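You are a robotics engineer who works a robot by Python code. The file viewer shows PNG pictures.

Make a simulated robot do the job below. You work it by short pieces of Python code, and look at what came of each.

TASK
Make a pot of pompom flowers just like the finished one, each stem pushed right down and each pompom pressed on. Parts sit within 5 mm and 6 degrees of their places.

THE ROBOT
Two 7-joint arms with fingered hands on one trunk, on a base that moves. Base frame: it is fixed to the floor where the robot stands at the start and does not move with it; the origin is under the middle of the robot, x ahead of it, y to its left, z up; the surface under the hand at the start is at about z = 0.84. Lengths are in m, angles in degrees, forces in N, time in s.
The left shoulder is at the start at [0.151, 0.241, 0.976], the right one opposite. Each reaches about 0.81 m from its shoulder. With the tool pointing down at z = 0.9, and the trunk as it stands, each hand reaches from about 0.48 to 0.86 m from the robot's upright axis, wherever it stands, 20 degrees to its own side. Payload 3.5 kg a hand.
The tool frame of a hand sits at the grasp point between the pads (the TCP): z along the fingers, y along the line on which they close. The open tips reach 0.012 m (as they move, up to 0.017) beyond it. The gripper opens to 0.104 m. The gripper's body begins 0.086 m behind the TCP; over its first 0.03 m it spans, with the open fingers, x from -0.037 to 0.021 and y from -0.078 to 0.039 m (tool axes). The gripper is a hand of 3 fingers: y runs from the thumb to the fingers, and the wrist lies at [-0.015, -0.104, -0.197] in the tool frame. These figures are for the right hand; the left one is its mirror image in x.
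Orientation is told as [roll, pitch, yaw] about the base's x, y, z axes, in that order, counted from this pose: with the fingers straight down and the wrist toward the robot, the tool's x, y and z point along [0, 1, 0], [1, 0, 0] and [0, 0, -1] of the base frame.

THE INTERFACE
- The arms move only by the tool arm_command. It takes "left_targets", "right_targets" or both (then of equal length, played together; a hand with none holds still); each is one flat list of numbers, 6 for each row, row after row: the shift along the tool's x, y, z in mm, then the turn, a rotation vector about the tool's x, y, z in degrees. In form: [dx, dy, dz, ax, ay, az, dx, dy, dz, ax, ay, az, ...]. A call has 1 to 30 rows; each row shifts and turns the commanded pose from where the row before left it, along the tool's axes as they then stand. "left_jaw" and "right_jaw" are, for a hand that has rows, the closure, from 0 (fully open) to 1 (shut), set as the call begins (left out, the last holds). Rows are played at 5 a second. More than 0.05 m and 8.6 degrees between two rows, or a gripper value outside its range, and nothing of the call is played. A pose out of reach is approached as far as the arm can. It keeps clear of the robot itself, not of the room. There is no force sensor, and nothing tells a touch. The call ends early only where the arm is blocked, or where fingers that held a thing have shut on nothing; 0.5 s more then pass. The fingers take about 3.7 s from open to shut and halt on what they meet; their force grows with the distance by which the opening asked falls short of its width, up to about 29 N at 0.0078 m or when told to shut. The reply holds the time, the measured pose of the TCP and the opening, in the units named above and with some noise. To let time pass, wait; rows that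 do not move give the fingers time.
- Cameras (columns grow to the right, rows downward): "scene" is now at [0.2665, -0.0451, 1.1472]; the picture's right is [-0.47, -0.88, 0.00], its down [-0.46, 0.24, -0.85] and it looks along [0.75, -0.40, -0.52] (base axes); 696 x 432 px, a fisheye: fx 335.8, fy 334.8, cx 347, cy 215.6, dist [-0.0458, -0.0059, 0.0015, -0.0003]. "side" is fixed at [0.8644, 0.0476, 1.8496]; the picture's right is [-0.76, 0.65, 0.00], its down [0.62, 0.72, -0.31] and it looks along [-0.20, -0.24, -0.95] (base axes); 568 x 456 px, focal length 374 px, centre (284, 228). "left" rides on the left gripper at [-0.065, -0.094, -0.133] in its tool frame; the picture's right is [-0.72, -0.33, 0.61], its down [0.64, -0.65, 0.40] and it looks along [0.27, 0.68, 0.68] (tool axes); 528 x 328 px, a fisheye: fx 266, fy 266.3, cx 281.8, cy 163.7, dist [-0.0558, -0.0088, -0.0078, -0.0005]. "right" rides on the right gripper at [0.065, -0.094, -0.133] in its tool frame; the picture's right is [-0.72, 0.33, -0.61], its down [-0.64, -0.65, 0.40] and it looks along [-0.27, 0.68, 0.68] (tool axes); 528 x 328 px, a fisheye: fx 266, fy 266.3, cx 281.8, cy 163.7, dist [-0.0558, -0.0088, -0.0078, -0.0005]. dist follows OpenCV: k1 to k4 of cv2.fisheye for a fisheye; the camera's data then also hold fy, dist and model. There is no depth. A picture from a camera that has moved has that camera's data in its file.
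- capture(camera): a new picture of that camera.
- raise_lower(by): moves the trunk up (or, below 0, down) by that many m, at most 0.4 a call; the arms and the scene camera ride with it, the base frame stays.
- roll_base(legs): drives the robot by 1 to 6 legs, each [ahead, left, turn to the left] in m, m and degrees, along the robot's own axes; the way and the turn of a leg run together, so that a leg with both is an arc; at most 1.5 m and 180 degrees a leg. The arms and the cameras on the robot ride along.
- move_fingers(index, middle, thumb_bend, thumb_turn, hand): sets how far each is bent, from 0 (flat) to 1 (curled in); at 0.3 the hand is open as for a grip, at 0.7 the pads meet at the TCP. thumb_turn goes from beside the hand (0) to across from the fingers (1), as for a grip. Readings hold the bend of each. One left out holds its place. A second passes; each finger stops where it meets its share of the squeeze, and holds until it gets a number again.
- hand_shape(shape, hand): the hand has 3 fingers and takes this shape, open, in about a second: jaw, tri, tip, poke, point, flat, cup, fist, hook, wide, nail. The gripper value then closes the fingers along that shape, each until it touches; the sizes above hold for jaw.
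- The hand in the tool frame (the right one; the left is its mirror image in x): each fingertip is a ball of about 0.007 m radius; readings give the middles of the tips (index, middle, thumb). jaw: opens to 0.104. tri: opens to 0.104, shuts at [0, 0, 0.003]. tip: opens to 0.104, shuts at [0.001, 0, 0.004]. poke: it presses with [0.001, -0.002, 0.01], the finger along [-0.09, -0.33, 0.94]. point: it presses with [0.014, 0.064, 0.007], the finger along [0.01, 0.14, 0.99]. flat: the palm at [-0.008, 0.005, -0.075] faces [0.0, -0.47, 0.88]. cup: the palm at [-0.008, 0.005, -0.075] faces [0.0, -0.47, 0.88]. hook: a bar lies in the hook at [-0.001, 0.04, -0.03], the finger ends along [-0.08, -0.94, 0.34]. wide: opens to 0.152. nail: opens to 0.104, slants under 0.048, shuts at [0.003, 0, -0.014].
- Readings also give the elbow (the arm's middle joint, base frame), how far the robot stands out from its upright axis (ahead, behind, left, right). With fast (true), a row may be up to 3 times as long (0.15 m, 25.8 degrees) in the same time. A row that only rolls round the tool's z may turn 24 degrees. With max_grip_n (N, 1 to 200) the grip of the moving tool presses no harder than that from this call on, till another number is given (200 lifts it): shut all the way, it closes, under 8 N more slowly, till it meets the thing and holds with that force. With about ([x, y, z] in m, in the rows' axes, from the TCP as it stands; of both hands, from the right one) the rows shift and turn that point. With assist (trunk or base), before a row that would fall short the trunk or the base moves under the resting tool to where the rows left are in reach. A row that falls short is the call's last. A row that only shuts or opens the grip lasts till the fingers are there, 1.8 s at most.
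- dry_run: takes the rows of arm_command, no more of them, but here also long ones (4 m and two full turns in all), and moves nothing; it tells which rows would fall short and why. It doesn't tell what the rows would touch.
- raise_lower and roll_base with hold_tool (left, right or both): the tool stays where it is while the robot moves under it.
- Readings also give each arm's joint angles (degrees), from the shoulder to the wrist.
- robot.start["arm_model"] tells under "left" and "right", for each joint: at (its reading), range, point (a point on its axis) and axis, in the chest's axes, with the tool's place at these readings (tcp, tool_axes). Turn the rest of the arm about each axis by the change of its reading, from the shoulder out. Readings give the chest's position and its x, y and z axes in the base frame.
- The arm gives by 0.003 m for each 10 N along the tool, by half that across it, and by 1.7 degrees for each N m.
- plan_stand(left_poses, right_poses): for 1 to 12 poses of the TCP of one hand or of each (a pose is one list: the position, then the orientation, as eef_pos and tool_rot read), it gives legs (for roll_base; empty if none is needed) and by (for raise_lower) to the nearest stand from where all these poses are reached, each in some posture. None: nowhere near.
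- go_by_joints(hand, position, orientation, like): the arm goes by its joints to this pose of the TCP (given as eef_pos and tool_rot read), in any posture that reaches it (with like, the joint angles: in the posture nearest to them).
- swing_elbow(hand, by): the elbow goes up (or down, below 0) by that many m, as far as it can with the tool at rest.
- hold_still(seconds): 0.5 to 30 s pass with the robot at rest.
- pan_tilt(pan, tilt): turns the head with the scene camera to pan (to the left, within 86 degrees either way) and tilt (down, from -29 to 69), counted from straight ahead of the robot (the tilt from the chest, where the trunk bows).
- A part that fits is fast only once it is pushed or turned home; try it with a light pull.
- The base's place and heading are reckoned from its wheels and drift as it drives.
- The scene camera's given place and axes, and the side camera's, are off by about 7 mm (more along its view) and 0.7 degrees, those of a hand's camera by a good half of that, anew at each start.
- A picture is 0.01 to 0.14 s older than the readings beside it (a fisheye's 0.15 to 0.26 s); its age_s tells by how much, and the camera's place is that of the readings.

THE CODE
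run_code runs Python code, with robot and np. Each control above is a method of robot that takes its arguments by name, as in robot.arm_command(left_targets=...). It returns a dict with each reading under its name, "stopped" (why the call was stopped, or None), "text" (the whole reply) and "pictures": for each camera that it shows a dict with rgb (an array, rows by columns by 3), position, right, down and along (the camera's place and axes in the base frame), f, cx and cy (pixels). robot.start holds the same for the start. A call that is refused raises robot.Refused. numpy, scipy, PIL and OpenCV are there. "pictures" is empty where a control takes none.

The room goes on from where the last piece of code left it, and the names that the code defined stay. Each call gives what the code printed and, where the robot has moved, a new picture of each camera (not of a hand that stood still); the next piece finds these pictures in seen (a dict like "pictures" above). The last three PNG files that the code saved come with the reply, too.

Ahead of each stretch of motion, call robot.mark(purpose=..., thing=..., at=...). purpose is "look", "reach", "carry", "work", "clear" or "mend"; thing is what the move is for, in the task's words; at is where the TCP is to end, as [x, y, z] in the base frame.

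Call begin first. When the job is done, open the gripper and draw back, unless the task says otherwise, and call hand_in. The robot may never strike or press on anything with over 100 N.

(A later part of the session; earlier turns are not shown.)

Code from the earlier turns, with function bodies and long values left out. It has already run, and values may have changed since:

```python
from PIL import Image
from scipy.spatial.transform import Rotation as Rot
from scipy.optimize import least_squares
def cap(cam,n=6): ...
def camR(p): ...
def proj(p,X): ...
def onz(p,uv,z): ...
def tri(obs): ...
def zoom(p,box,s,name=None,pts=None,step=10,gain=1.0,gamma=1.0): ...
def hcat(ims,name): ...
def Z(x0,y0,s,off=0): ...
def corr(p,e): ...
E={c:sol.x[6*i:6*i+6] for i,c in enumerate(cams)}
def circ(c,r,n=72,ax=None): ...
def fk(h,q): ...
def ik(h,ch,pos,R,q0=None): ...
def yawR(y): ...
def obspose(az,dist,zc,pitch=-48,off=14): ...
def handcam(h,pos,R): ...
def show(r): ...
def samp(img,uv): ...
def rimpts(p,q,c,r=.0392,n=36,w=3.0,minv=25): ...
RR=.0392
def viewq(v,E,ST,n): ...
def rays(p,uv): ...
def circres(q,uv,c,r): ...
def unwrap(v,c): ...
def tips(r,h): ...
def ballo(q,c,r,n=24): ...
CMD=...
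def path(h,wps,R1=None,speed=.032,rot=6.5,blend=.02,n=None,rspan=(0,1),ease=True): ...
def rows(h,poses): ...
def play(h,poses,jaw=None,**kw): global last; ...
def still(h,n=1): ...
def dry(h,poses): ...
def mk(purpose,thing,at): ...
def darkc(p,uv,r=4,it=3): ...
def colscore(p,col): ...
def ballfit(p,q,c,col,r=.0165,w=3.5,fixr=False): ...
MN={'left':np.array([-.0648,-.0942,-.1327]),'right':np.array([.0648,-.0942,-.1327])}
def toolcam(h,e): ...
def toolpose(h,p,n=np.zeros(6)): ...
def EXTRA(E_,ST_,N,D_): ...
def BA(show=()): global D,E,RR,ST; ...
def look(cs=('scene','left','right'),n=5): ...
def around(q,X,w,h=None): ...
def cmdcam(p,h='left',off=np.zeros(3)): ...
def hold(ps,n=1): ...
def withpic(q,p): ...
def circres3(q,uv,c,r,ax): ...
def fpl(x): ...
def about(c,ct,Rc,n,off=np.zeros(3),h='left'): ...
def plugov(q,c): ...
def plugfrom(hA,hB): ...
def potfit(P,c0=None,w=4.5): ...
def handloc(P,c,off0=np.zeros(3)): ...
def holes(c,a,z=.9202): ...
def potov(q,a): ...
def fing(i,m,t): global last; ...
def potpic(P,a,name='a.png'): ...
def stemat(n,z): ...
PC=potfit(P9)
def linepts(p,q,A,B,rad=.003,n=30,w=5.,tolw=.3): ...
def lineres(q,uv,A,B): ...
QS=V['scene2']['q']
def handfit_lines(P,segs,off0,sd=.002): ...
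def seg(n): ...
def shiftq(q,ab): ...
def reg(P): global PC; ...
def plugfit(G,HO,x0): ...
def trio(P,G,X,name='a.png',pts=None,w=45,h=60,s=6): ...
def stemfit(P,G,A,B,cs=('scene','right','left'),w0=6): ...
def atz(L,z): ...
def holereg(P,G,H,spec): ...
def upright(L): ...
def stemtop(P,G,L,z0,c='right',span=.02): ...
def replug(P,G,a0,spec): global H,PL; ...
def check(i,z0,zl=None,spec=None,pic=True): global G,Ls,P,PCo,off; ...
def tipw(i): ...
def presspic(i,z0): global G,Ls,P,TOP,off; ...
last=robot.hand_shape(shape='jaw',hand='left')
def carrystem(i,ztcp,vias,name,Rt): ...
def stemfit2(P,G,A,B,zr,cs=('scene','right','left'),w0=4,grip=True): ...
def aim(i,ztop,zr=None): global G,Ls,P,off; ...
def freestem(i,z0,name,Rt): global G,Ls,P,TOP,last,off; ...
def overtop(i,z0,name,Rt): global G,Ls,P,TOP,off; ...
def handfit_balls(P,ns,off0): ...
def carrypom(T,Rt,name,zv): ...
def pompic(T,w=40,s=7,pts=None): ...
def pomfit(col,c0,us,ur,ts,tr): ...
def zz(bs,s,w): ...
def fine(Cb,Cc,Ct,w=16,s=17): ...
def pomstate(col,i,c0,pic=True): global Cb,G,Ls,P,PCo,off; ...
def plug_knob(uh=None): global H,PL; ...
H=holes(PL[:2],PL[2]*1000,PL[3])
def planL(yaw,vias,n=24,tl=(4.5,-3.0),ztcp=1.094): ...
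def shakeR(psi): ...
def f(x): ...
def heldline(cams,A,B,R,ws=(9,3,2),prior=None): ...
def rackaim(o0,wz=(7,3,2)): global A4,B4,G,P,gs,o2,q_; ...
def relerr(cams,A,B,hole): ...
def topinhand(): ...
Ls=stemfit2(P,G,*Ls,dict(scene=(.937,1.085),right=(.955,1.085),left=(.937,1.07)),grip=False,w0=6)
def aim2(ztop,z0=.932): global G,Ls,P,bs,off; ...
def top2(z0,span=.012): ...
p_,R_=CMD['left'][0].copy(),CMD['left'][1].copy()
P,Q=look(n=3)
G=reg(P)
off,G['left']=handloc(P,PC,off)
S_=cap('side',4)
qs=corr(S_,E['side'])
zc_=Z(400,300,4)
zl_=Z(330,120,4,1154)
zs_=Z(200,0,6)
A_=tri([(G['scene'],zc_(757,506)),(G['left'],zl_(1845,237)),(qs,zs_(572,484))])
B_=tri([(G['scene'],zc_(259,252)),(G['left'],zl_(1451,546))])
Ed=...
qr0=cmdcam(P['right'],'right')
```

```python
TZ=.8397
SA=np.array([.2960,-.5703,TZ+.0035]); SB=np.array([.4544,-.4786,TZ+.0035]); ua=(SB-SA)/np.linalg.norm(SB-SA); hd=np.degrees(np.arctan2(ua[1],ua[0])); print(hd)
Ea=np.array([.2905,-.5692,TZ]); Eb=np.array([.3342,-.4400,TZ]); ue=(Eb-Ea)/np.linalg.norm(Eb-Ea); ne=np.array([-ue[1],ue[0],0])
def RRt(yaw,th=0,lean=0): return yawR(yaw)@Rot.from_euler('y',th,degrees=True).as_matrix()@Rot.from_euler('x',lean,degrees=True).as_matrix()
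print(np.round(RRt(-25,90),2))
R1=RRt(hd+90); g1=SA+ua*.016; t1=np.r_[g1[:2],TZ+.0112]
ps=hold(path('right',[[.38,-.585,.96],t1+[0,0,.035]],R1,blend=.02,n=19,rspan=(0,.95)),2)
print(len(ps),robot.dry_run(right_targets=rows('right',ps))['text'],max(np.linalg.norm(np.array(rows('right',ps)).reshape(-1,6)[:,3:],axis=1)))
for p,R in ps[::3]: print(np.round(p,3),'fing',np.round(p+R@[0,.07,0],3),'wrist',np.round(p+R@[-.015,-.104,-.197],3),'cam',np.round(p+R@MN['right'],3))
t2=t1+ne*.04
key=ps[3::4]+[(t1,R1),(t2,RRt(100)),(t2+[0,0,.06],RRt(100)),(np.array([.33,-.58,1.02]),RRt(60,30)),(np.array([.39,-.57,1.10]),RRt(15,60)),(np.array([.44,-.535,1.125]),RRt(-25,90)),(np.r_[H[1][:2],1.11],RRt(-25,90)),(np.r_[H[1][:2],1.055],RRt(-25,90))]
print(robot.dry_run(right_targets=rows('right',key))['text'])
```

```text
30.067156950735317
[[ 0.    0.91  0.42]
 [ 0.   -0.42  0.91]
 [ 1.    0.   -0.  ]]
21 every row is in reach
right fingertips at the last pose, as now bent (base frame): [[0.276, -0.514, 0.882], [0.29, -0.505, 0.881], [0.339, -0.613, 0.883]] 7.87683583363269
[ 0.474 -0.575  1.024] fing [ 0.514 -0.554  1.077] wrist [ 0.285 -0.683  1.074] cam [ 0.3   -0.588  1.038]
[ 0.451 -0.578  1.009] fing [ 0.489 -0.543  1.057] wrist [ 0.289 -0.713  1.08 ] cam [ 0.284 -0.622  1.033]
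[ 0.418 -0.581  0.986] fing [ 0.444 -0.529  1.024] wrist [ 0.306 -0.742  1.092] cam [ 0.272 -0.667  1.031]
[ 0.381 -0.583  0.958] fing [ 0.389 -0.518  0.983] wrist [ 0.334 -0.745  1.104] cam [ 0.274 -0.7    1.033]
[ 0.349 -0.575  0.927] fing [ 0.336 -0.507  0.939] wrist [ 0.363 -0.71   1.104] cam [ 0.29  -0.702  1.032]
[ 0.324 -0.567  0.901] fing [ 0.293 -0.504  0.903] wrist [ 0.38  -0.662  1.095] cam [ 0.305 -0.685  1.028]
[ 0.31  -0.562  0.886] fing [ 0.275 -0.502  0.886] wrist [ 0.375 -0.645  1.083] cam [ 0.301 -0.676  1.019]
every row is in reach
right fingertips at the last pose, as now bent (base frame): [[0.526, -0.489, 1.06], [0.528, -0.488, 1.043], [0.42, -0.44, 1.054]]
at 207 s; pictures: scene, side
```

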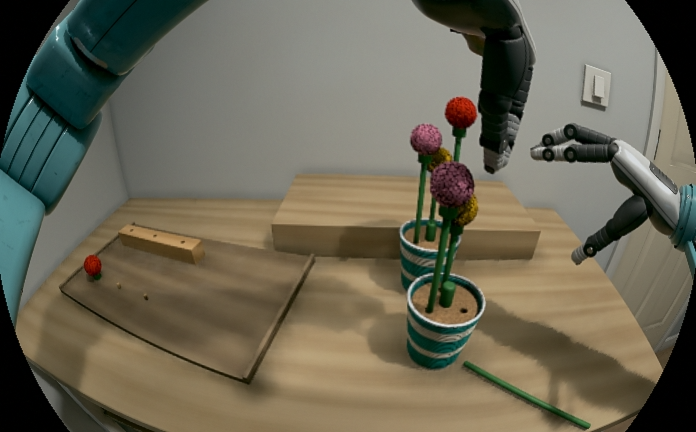

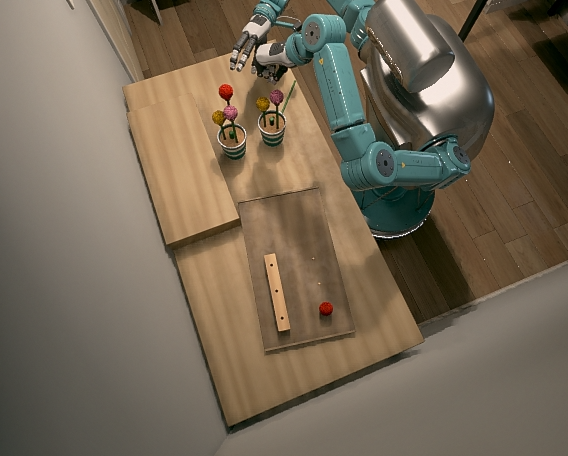

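```python
PC=np.array([.4882,-.4525,.9288]); PARK=[CMD['right'][0].copy(),CMD['right'][1].copy()]
def regs(P):
    uv=rimpts(P['scene'],QS,PC,n=60,w=3)
    s=least_squares(lambda ab:circres(shiftq(QS,ab),uv,PC,RR),[0,0],x_scale=.001,loss='cauchy',f_scale=.4); print('scene shift',np.round(s.x,4),len(uv),round(float(np.median(abs(s.fun))),2))
    return {'scene':withpic(shiftq(QS,s.x),P['scene'])}
mk('mend','long stem',t1)
play('right',ps,jaw=.78)
P,Q=look(n=3); G=regs(P); off,G['left']=handloc(P,PC,off); print(off)
oR=np.array(last['right_eef_pos'])-CMD['right'][0]; G['right']=cmdcam(P['right'],'right',oR)
tp=[CMD['right'][0]+oR+CMD['right'][1]@np.array(t) for t in last['right_fingertips']]
pts=np.array([SA+ua*s for s in np.linspace(0,.183,13)]+[Ea+ue*s for s in np.arange(-.1,.4,.02)]+tp+list(circ(PC,RR,24)))
zoom(P['right'],(0,0,528,328),3,'a.png',pts=proj(G['right'],pts))
hcat([zoom(P['scene'],(500,320,680,432),6,pts=proj(G['scene'],pts)),zoom(P['left'],(440,130,528,230),7,pts=proj(G['left'],pts))],'b.png');
```

```text
right t 211.2 stop None pos [0.3096, -0.5628, 0.8848] err mm [-0.2 -0.5 -1.1] rot [-0.3, 0.1, 119.8] cmd [  0.    0.  120.1] open 0.0226
   tips [[0.0057, 0.0178, 0.0047], [-0.0109, 0.0182, 0.0043], [0.0006, -0.0193, 0.0027]] elbow [0.1423, -0.7836, 1.0017] q [118.4, 63.9, -76.5, 118.2, 139.2, -98.2, -75.3] chest [0.1472, -0.2538, 0.9841]
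scene shift [0.     0.0004] 56 0.22
[-0.0024  0.0005 -0.0015]
at 211 s; pictures: scene, right, side, a.png, b.png
```

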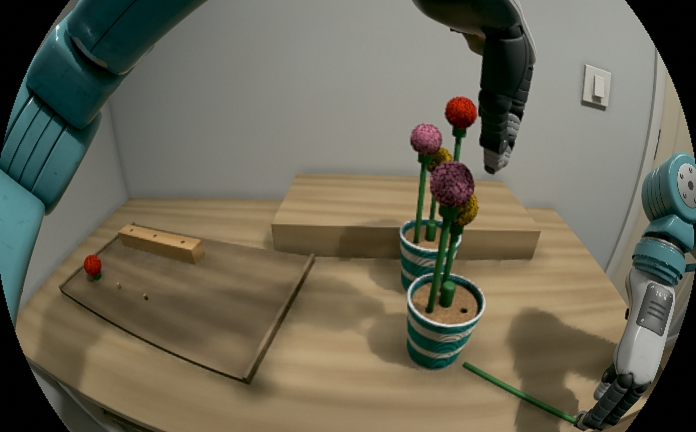

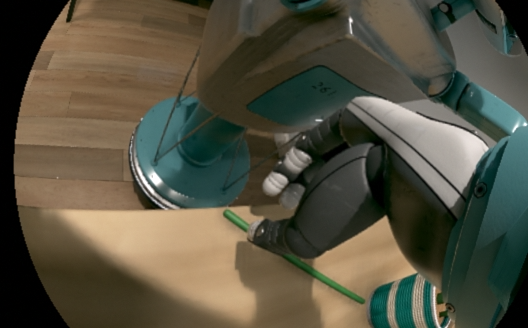

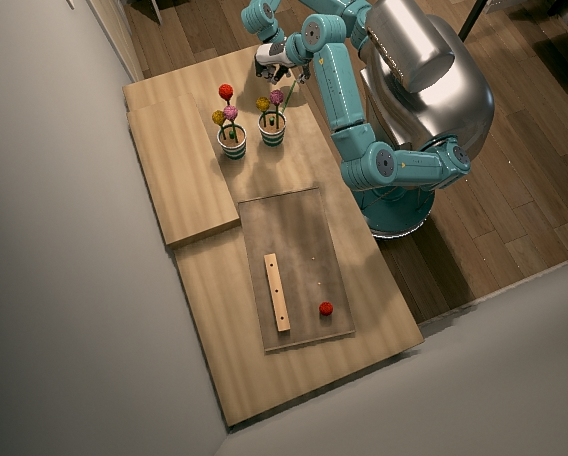

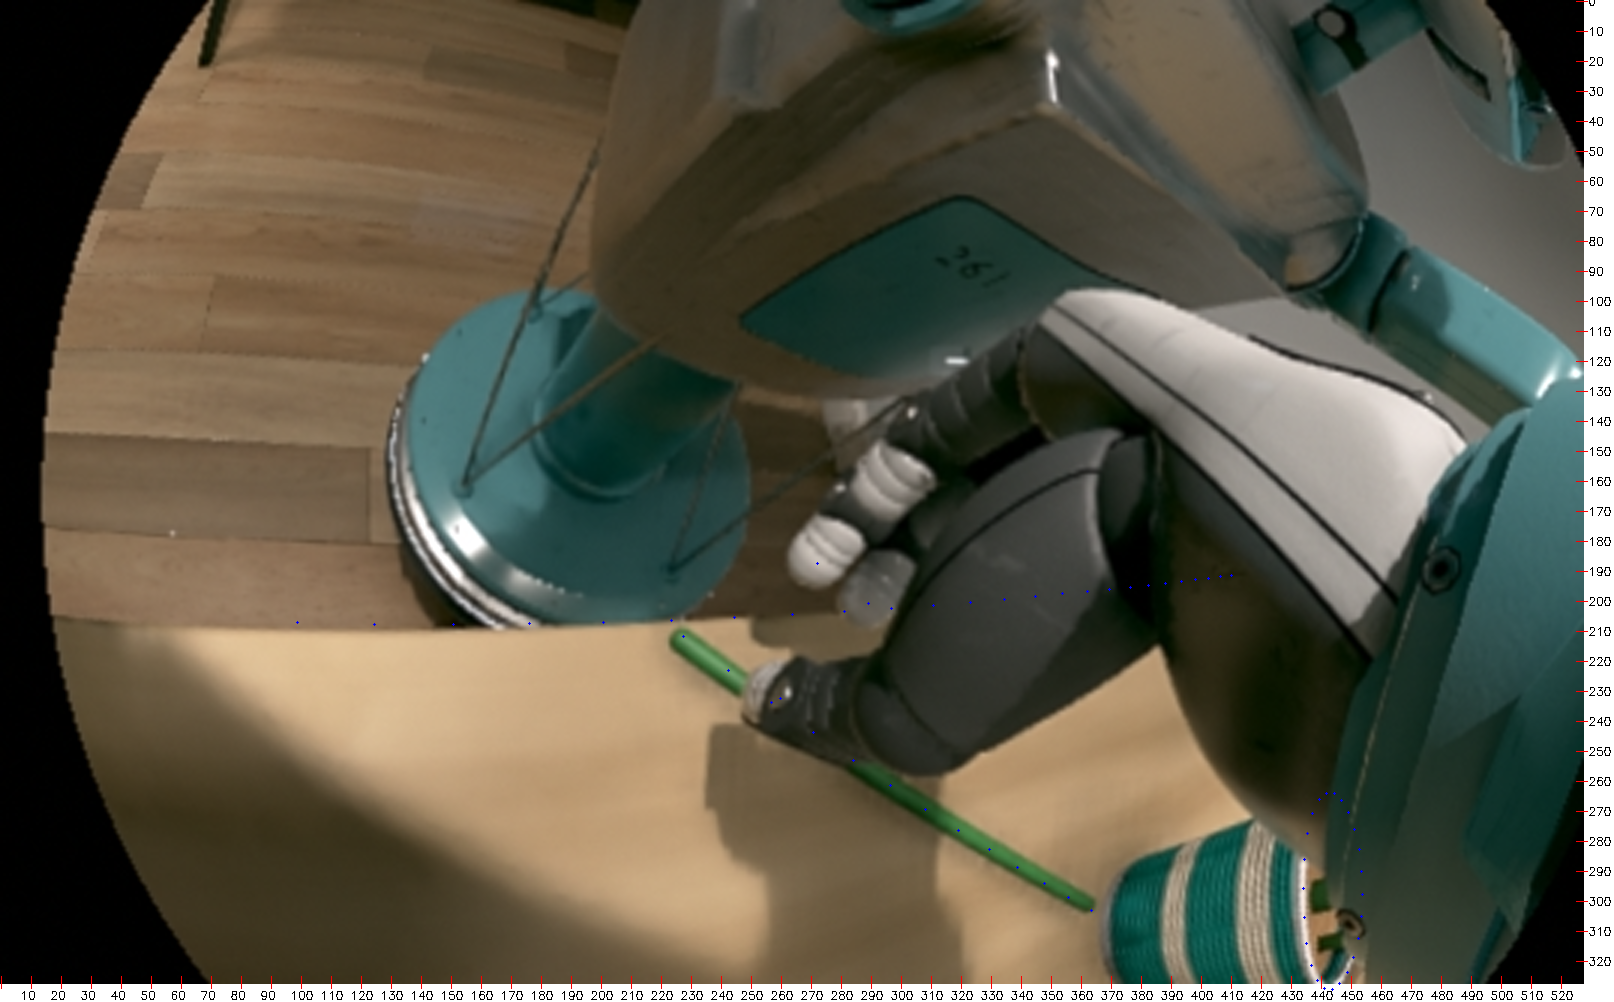

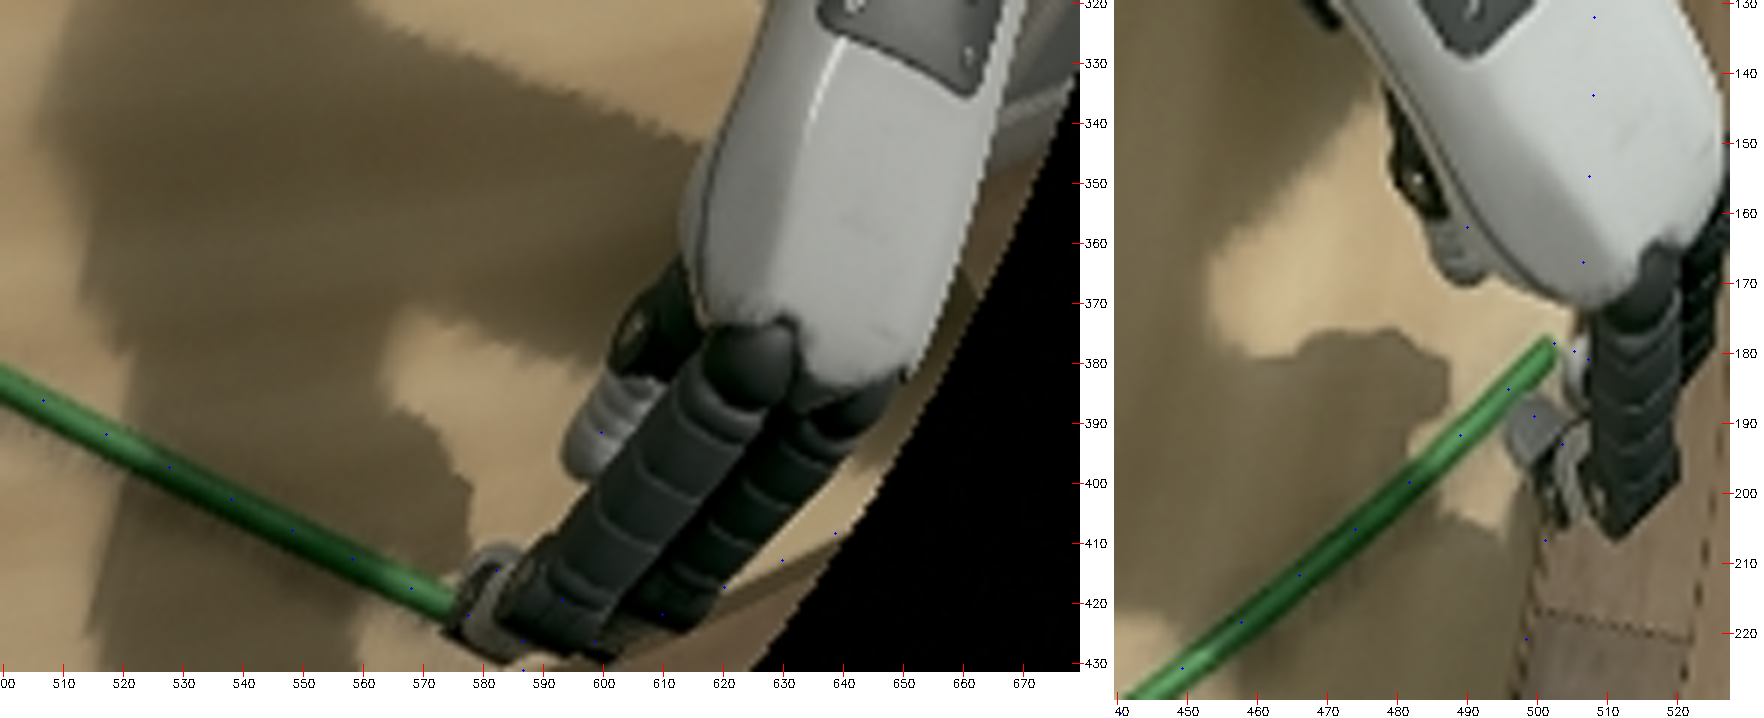

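```python
zr_=Z(0,0,3); q_=G['right']
uv=linepts(P['right'],q_,SA+ua*.003,SB-ua*.003,.0036,n=90,w=3); X=np.array([onz(q_,u,TZ+.0035) for u in uv[:,:2]])
m=X.mean(0); ua=np.linalg.svd(X-m)[2][0]; ua*=np.sign(ua[0]); hd=np.degrees(np.arctan2(ua[1],ua[0]))
a,b=[(onz(q_,np.array(zr_(*u)),TZ+.0035)-m)@ua for u in ((676,635),(1092,905))]; SA,SB=m+ua*a,m+ua*b; print(SA,SB,b-a,hd,np.median(uv[:,2]))
Ed=np.array([onz(q_,np.array(zr_(*u)),TZ) for u in ((450,628),(660,623),(820,616))]); print((Ed-Ea)@ne,'A from edge',(SA-Ed[1])@ne)
R1=RRt(hd+90); t1=np.r_[(SA+ua*.0175)[:2],TZ+.0116]-R1@[0,-.001,0]-oR
mk('mend','long stem',t1)
play('right',hold(path('right',[t1],R1,n=6)),jaw=.83)
def rpic(L,box=(200,150,400,328),s=5):
    global P,G,off,oR
    P,Q=look(n=3); G=regs(P); off,G['left']=handloc(P,PC,off)
    oR=np.array(last['right_eef_pos'])-CMD['right'][0]; G['right']=cmdcam(P['right'],'right',oR)
    tp=[CMD['right'][0]+oR+CMD['right'][1]@np.array(t) for t in last['right_fingertips']]; print(np.round(tp,4))
    pts=np.array(list(np.linspace(*L,13))+[Ea+ue*s for s in np.arange(-.1,.1,.02)]+tp)
    hcat([zoom(P['right'],box,s,pts=proj(G['right'],pts)),zoom(P['left'],(400,130,528,270),6,pts=proj(G['left'],pts))],'a.png')
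    zoom(P['scene'],(450,340,660,432),6,'b.png',pts=proj(G['scene'],pts))
rpic((SA,SB))
```

```text
[ 0.2951 -0.5724  0.8432] [ 0.4537 -0.4774  0.8432] 0.1848782861517651 30.914980327879903 7.1056925202471835
[-0.001  -0.0008 -0.0012] A from edge -0.0045387794930209285
right t 212.7 stop None pos [0.3104, -0.5608, 0.8519] err mm [ 0.6  1.2 -0.5] rot [-0.2, 0.1, 120.7] cmd [  0.    0.  120.9] open 0.0185
   tips [[0.0056, 0.015, 0.0043], [-0.0113, 0.0149, 0.0036], [-0.0002, -0.0167, 0.0029]] elbow [0.1402, -0.7796, 0.9866] q [114.0, 64.5, -77.7, 120.2, 135.1, -95.7, -78.2] chest [0.1472, -0.2537, 0.9841]
scene shift [0.     0.0004] 55 0.18
[[ 0.2979 -0.5508  0.8476]
 [ 0.3124 -0.5422  0.8483]
 [ 0.3192 -0.575   0.849 ]]
at 213 s; pictures: scene, right, side, a.png, b.png
```

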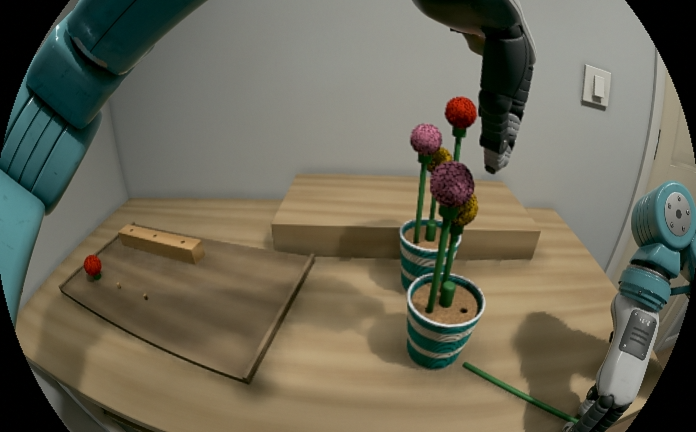

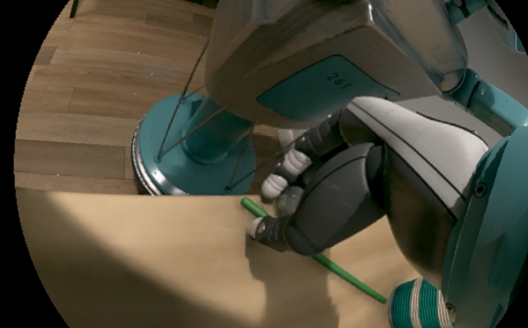

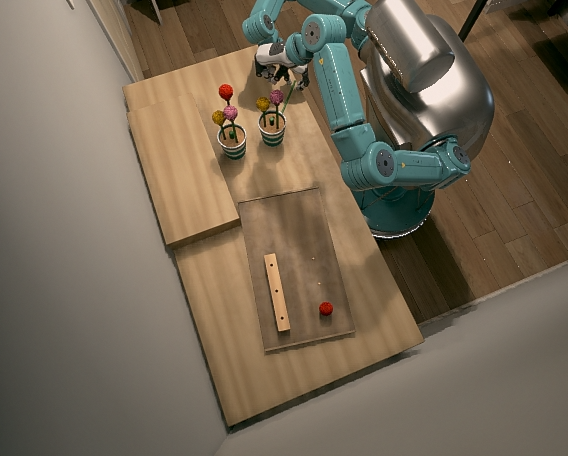

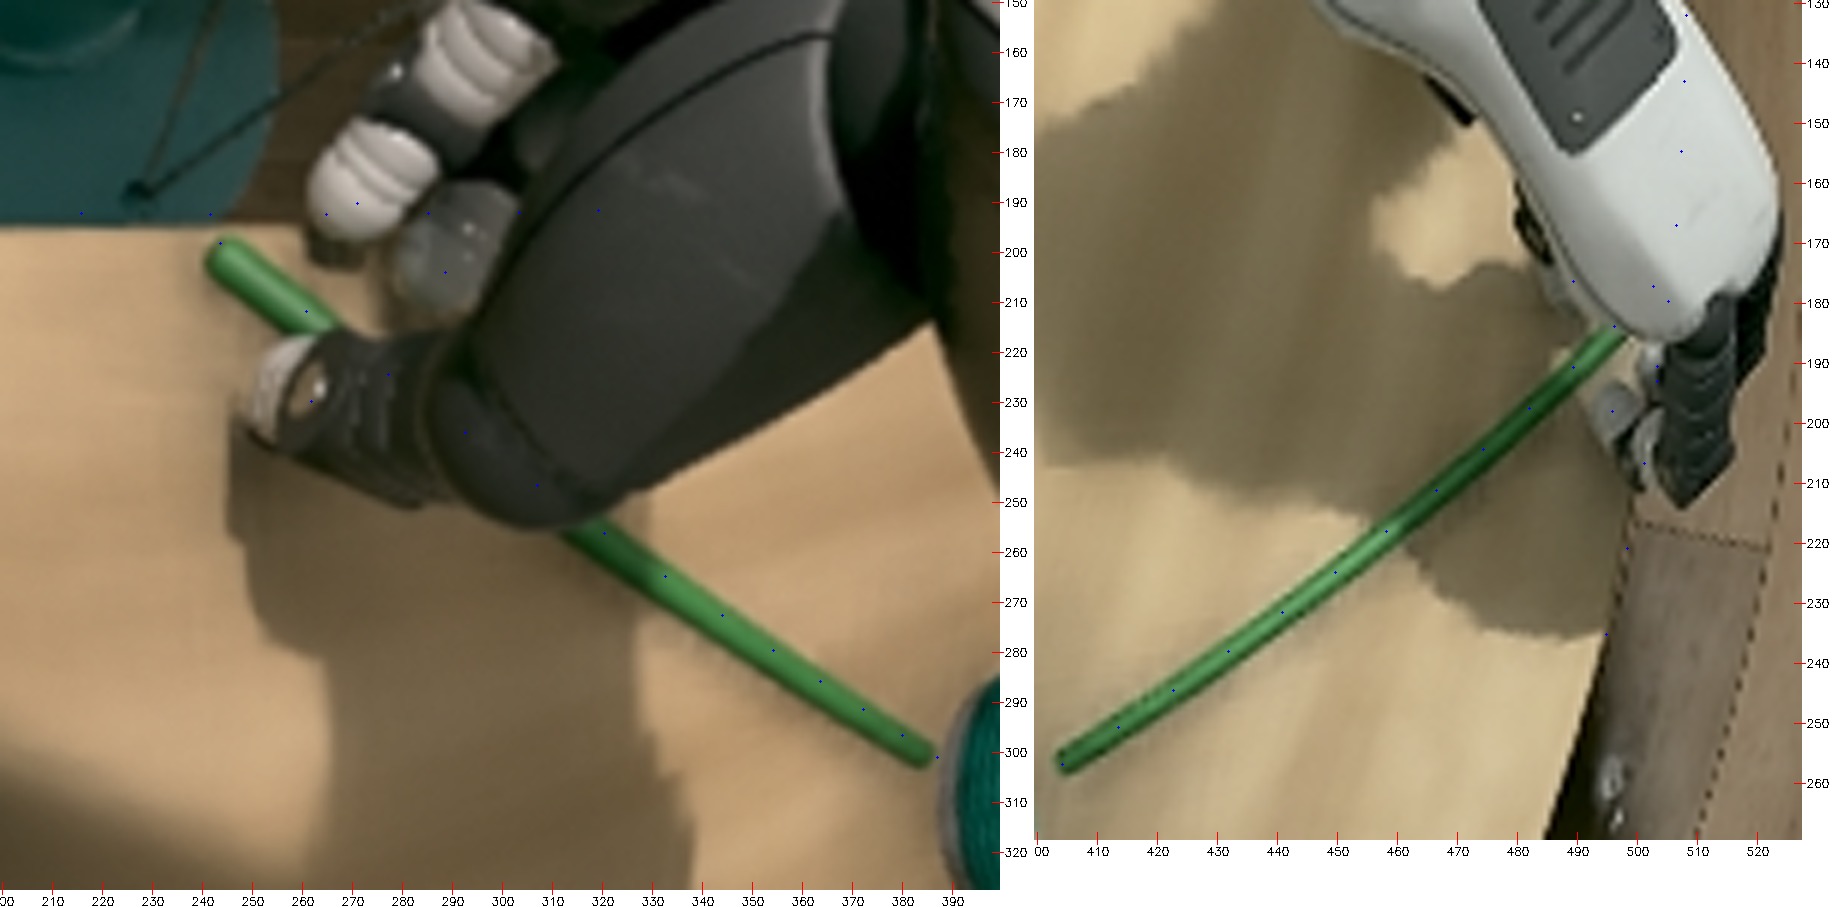

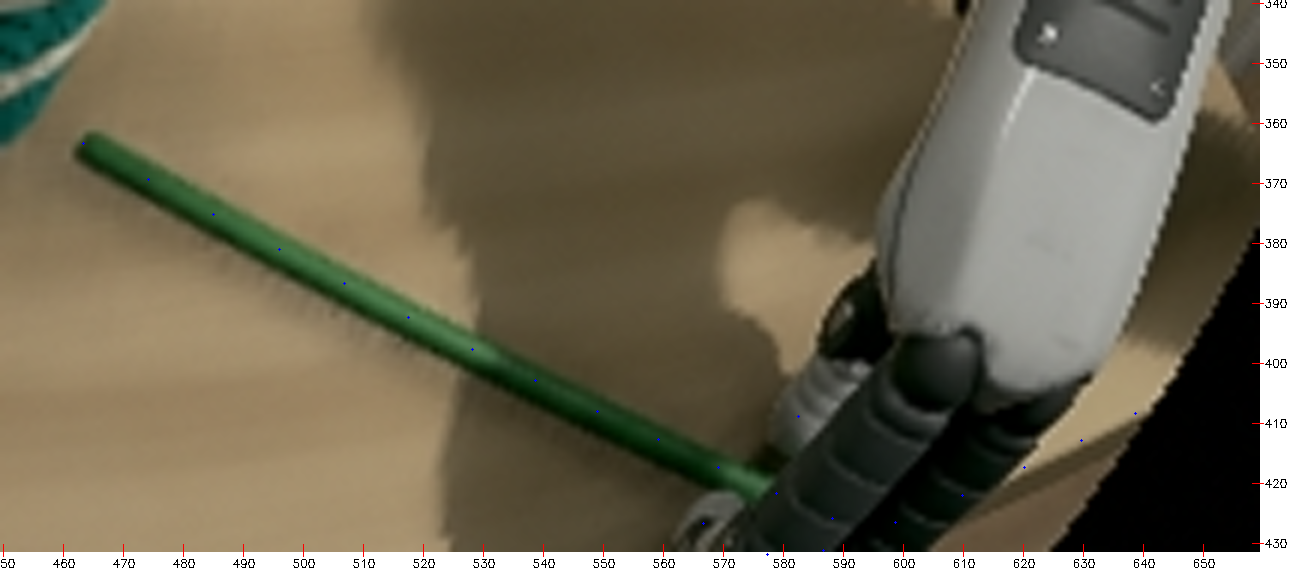

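```python
p_=CMD['right'][0].copy(); R1b=RRt(hd+90,0,-3)
play('right',hold([(p_-R1[:,1]*.001-[0,0,.0018],R1b)],1),jaw=1,max_grip_n=3)
rpic((SA,SB))
```

```text
right t 213.6 stop None pos [0.3119, -0.5632, 0.8529] err mm [ 1.5 -0.3  2.3] rot [-0.2, -2.6, 120.6] cmd [  0.   -3.  120.9] open 0.0058
   tips [[0.0063, 0.0092, 0.0035], [-0.0115, 0.0082, 0.0037], [-0.0004, -0.012, 0.0036]] elbow [0.141, -0.7841, 0.9895] q [114.9, 64.8, -80.2, 118.1, 137.1, -95.7, -80.6] chest [0.1481, -0.2537, 0.9837]
scene shift [0.     0.0002] 57 0.17
[[ 0.3017 -0.5584  0.8499]
 [ 0.3175 -0.5501  0.8496]
 [ 0.3183 -0.5731  0.8487]]
at 214 s; pictures: scene, right, side, a.png, b.png
```

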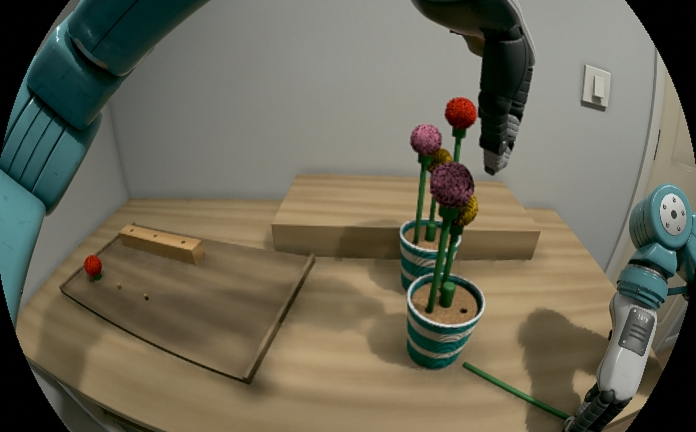

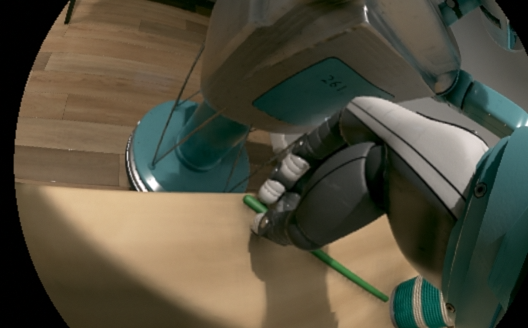

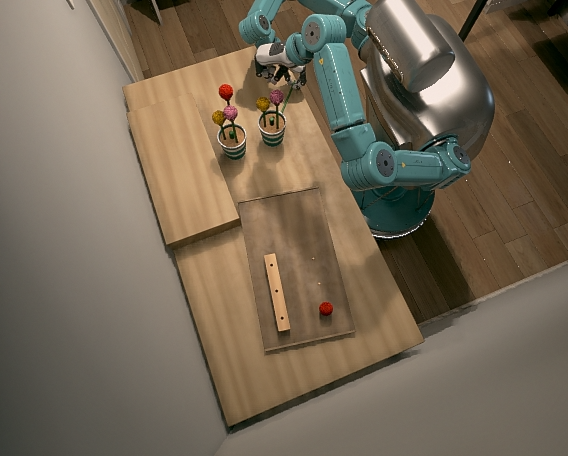

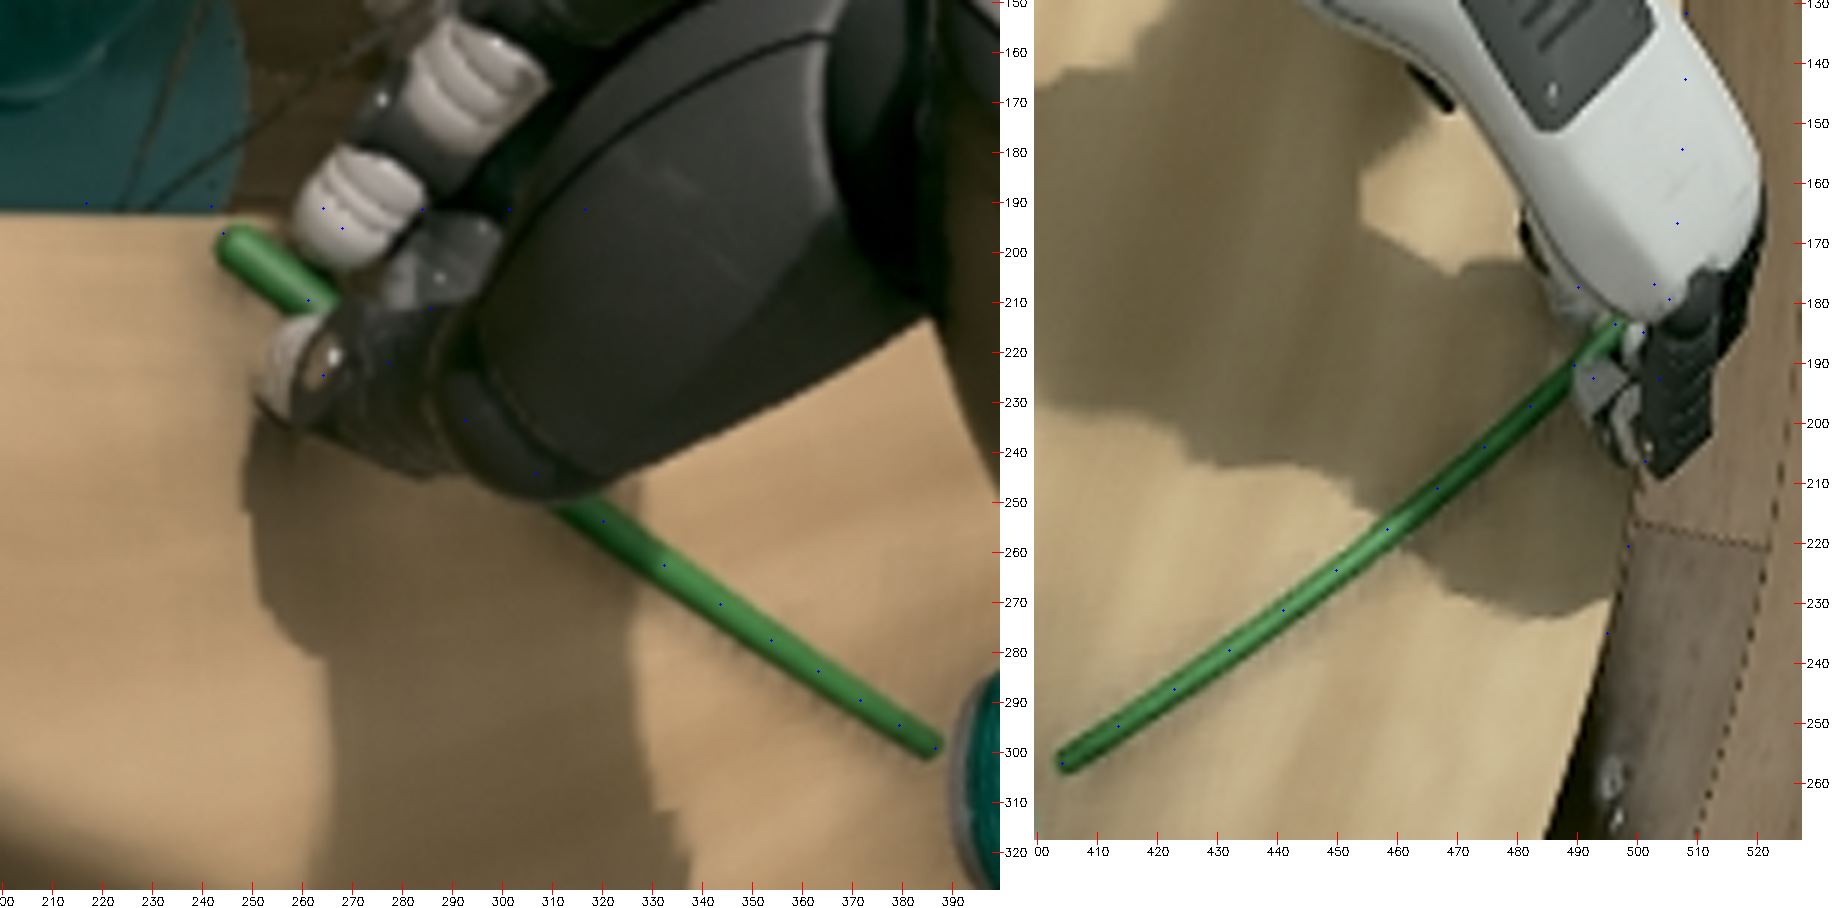

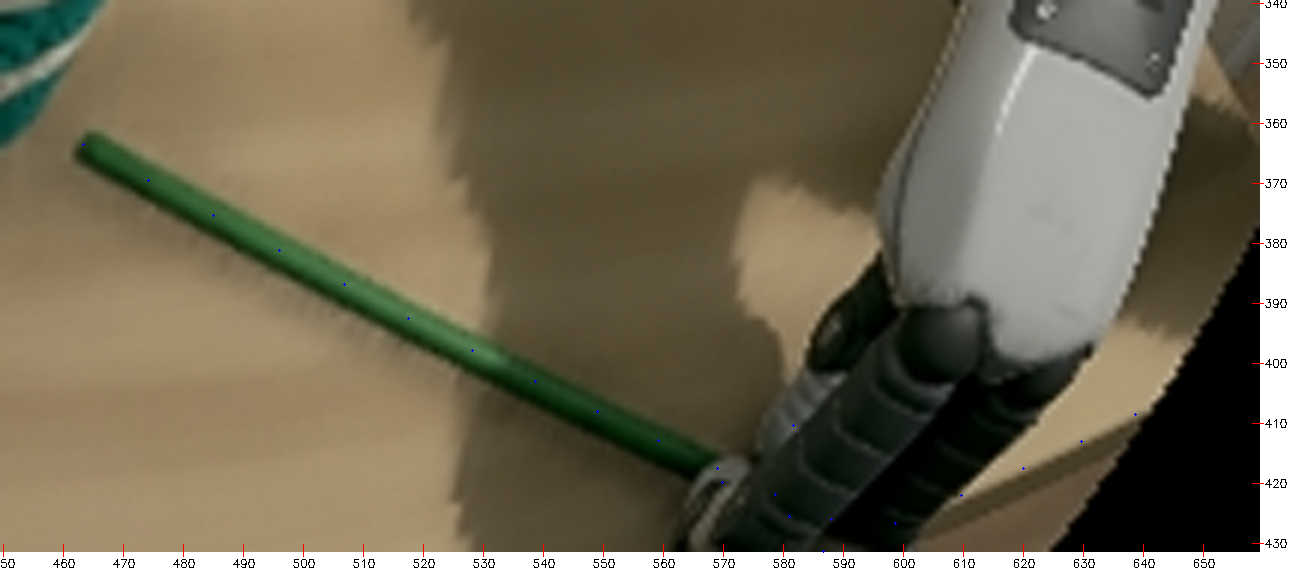

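```python
p_=CMD['right'][0].copy()
play('right',hold([(p_+[0,0,.001],R1b),(p_+[0,0,.002],R1b)],3),max_grip_n=4)
rpic((SA,SB))
```

```text
right t 214.8 stop None pos [0.3113, -0.5633, 0.8535] err mm [ 0.9 -0.4  0.9] rot [-0.3, -2.9, 120.7] cmd [  0.   -3.  120.9] open 0.0
   tips [[0.0062, 0.0039, 0.0021], [-0.0114, 0.0045, 0.004], [0.001, -0.0079, 0.0037]] elbow [0.139, -0.7824, 0.989] q [114.8, 64.9, -80.1, 118.1, 137.4, -95.7, -80.7] chest [0.1481, -0.2536, 0.9837]
scene shift [-0.0001  0.0003] 58 0.22
[[ 0.3039 -0.563   0.8516]
 [ 0.3187 -0.5534  0.8497]
 [ 0.3144 -0.5704  0.8494]]
at 215 s; pictures: scene, side, a.png, b.png
```

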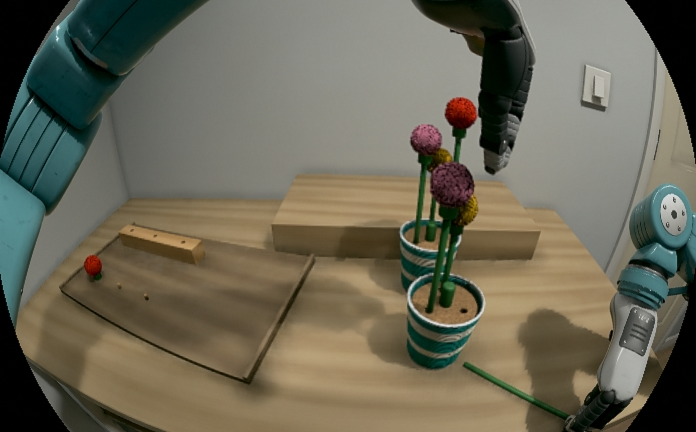

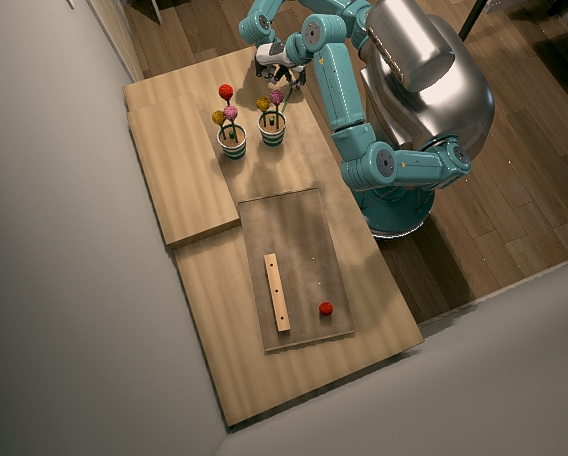

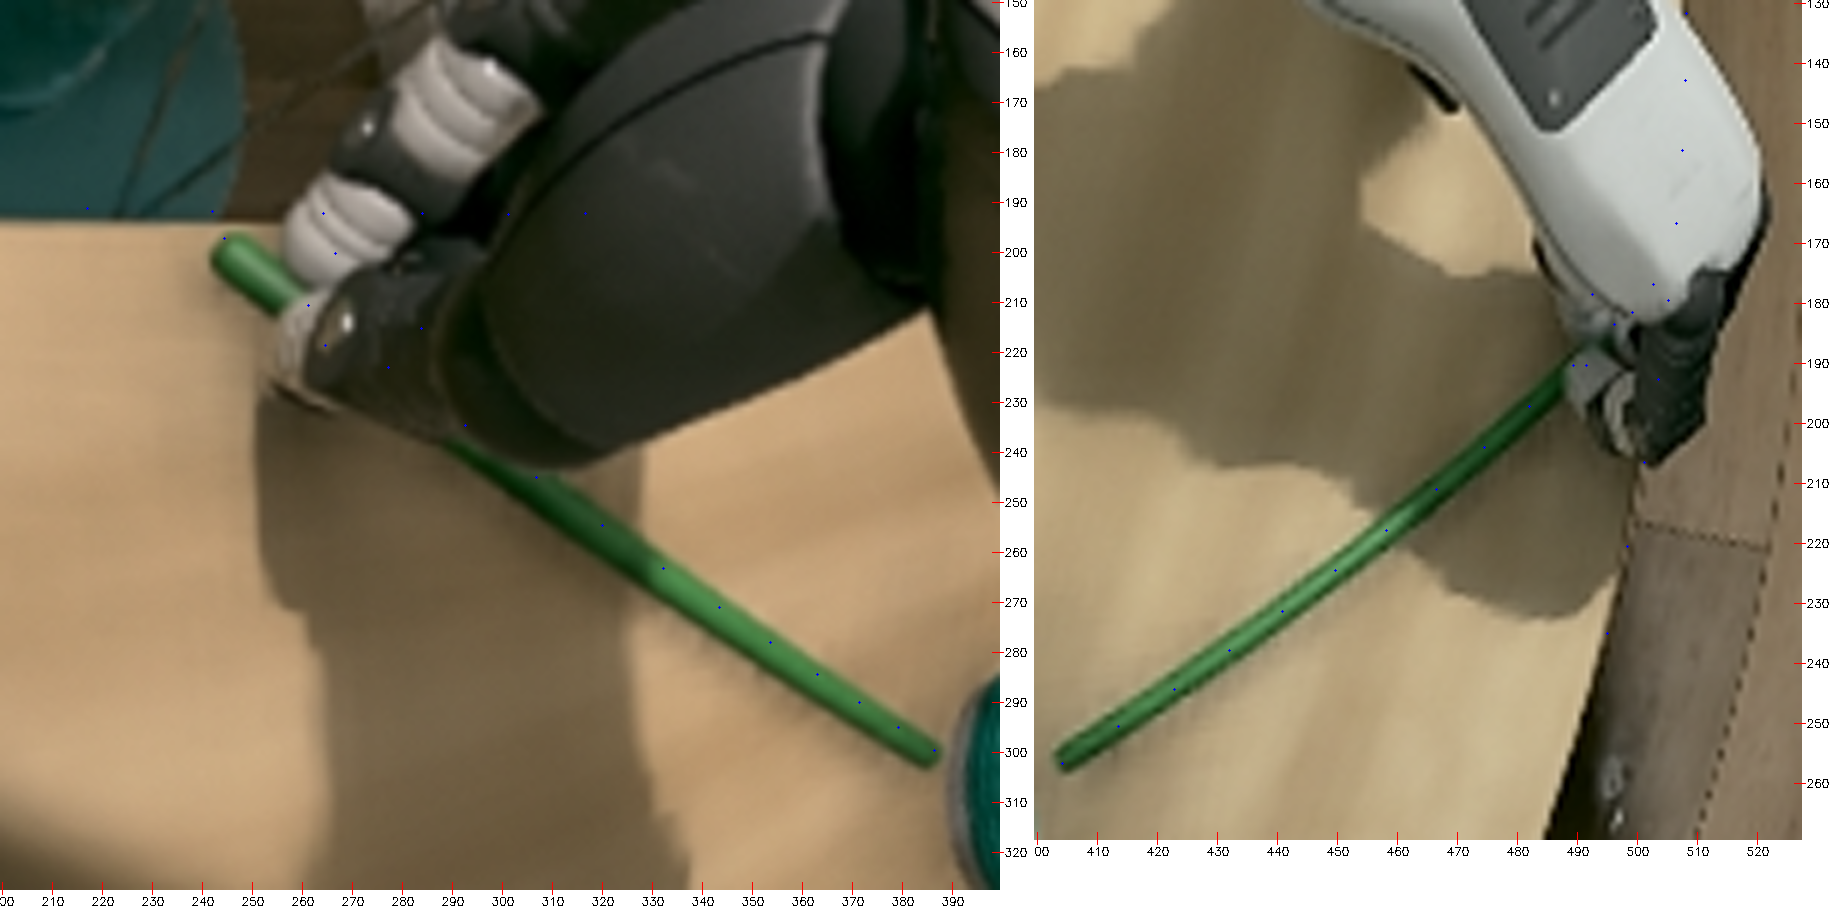

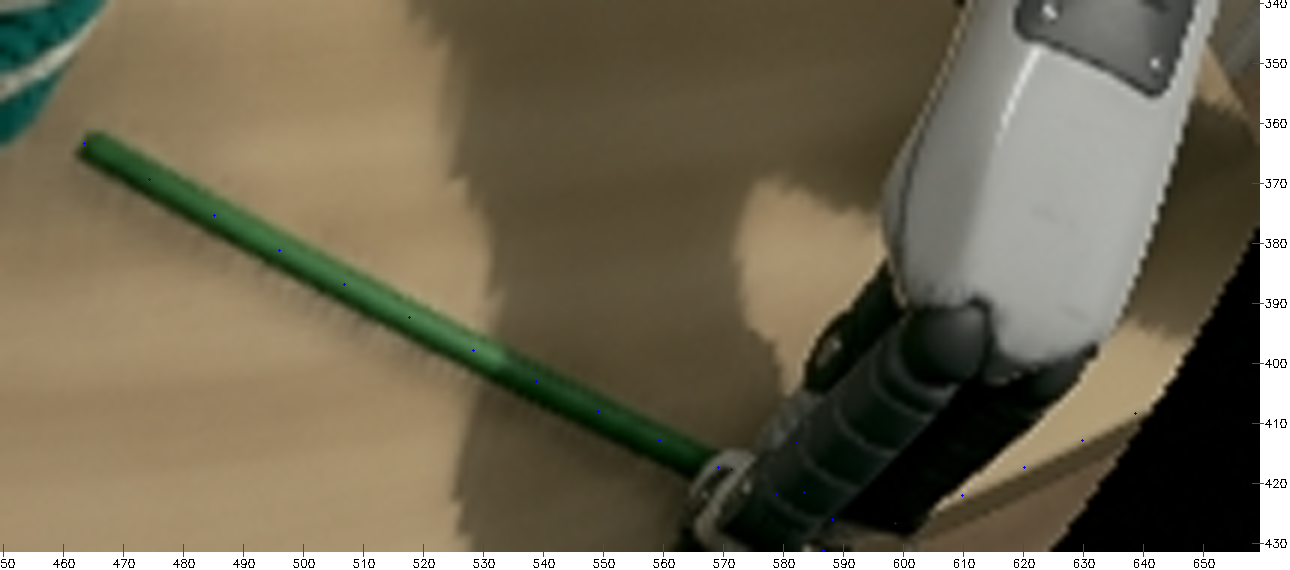

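```python
p_=CMD['right'][0].copy(); t2=p_-ua*.042+[0,0,.0006]
mk('mend','long stem',t2)
play('right',hold(path('right',[t2],R1b,n=7),2))
rpic((SA-ua*.042,SB-ua*.042))
```

```text
right t 216.7 stop None pos [0.2742, -0.5832, 0.8522] err mm [-0.1  1.2 -1. ] rot [-0.3, -2.9, 120.7] cmd [  0.   -3.  120.9] open 0.0
   tips [[0.0062, 0.0039, 0.0021], [-0.0113, 0.0028, 0.0035], [0.0001, -0.0043, 0.0035]] elbow [0.0928, -0.7895, 0.9895] q [113.9, 73.3, -78.6, 122.8, 138.4, -98.4, -83.3] chest [0.1482, -0.2537, 0.9836]
scene shift [0.0001 0.0003] 58 0.2
[[ 0.2668 -0.5829  0.8503]
 [ 0.2824 -0.5748  0.8489]
 [ 0.2762 -0.5868  0.8485]]
at 217 s; pictures: scene, right, side, a.png, b.png
```

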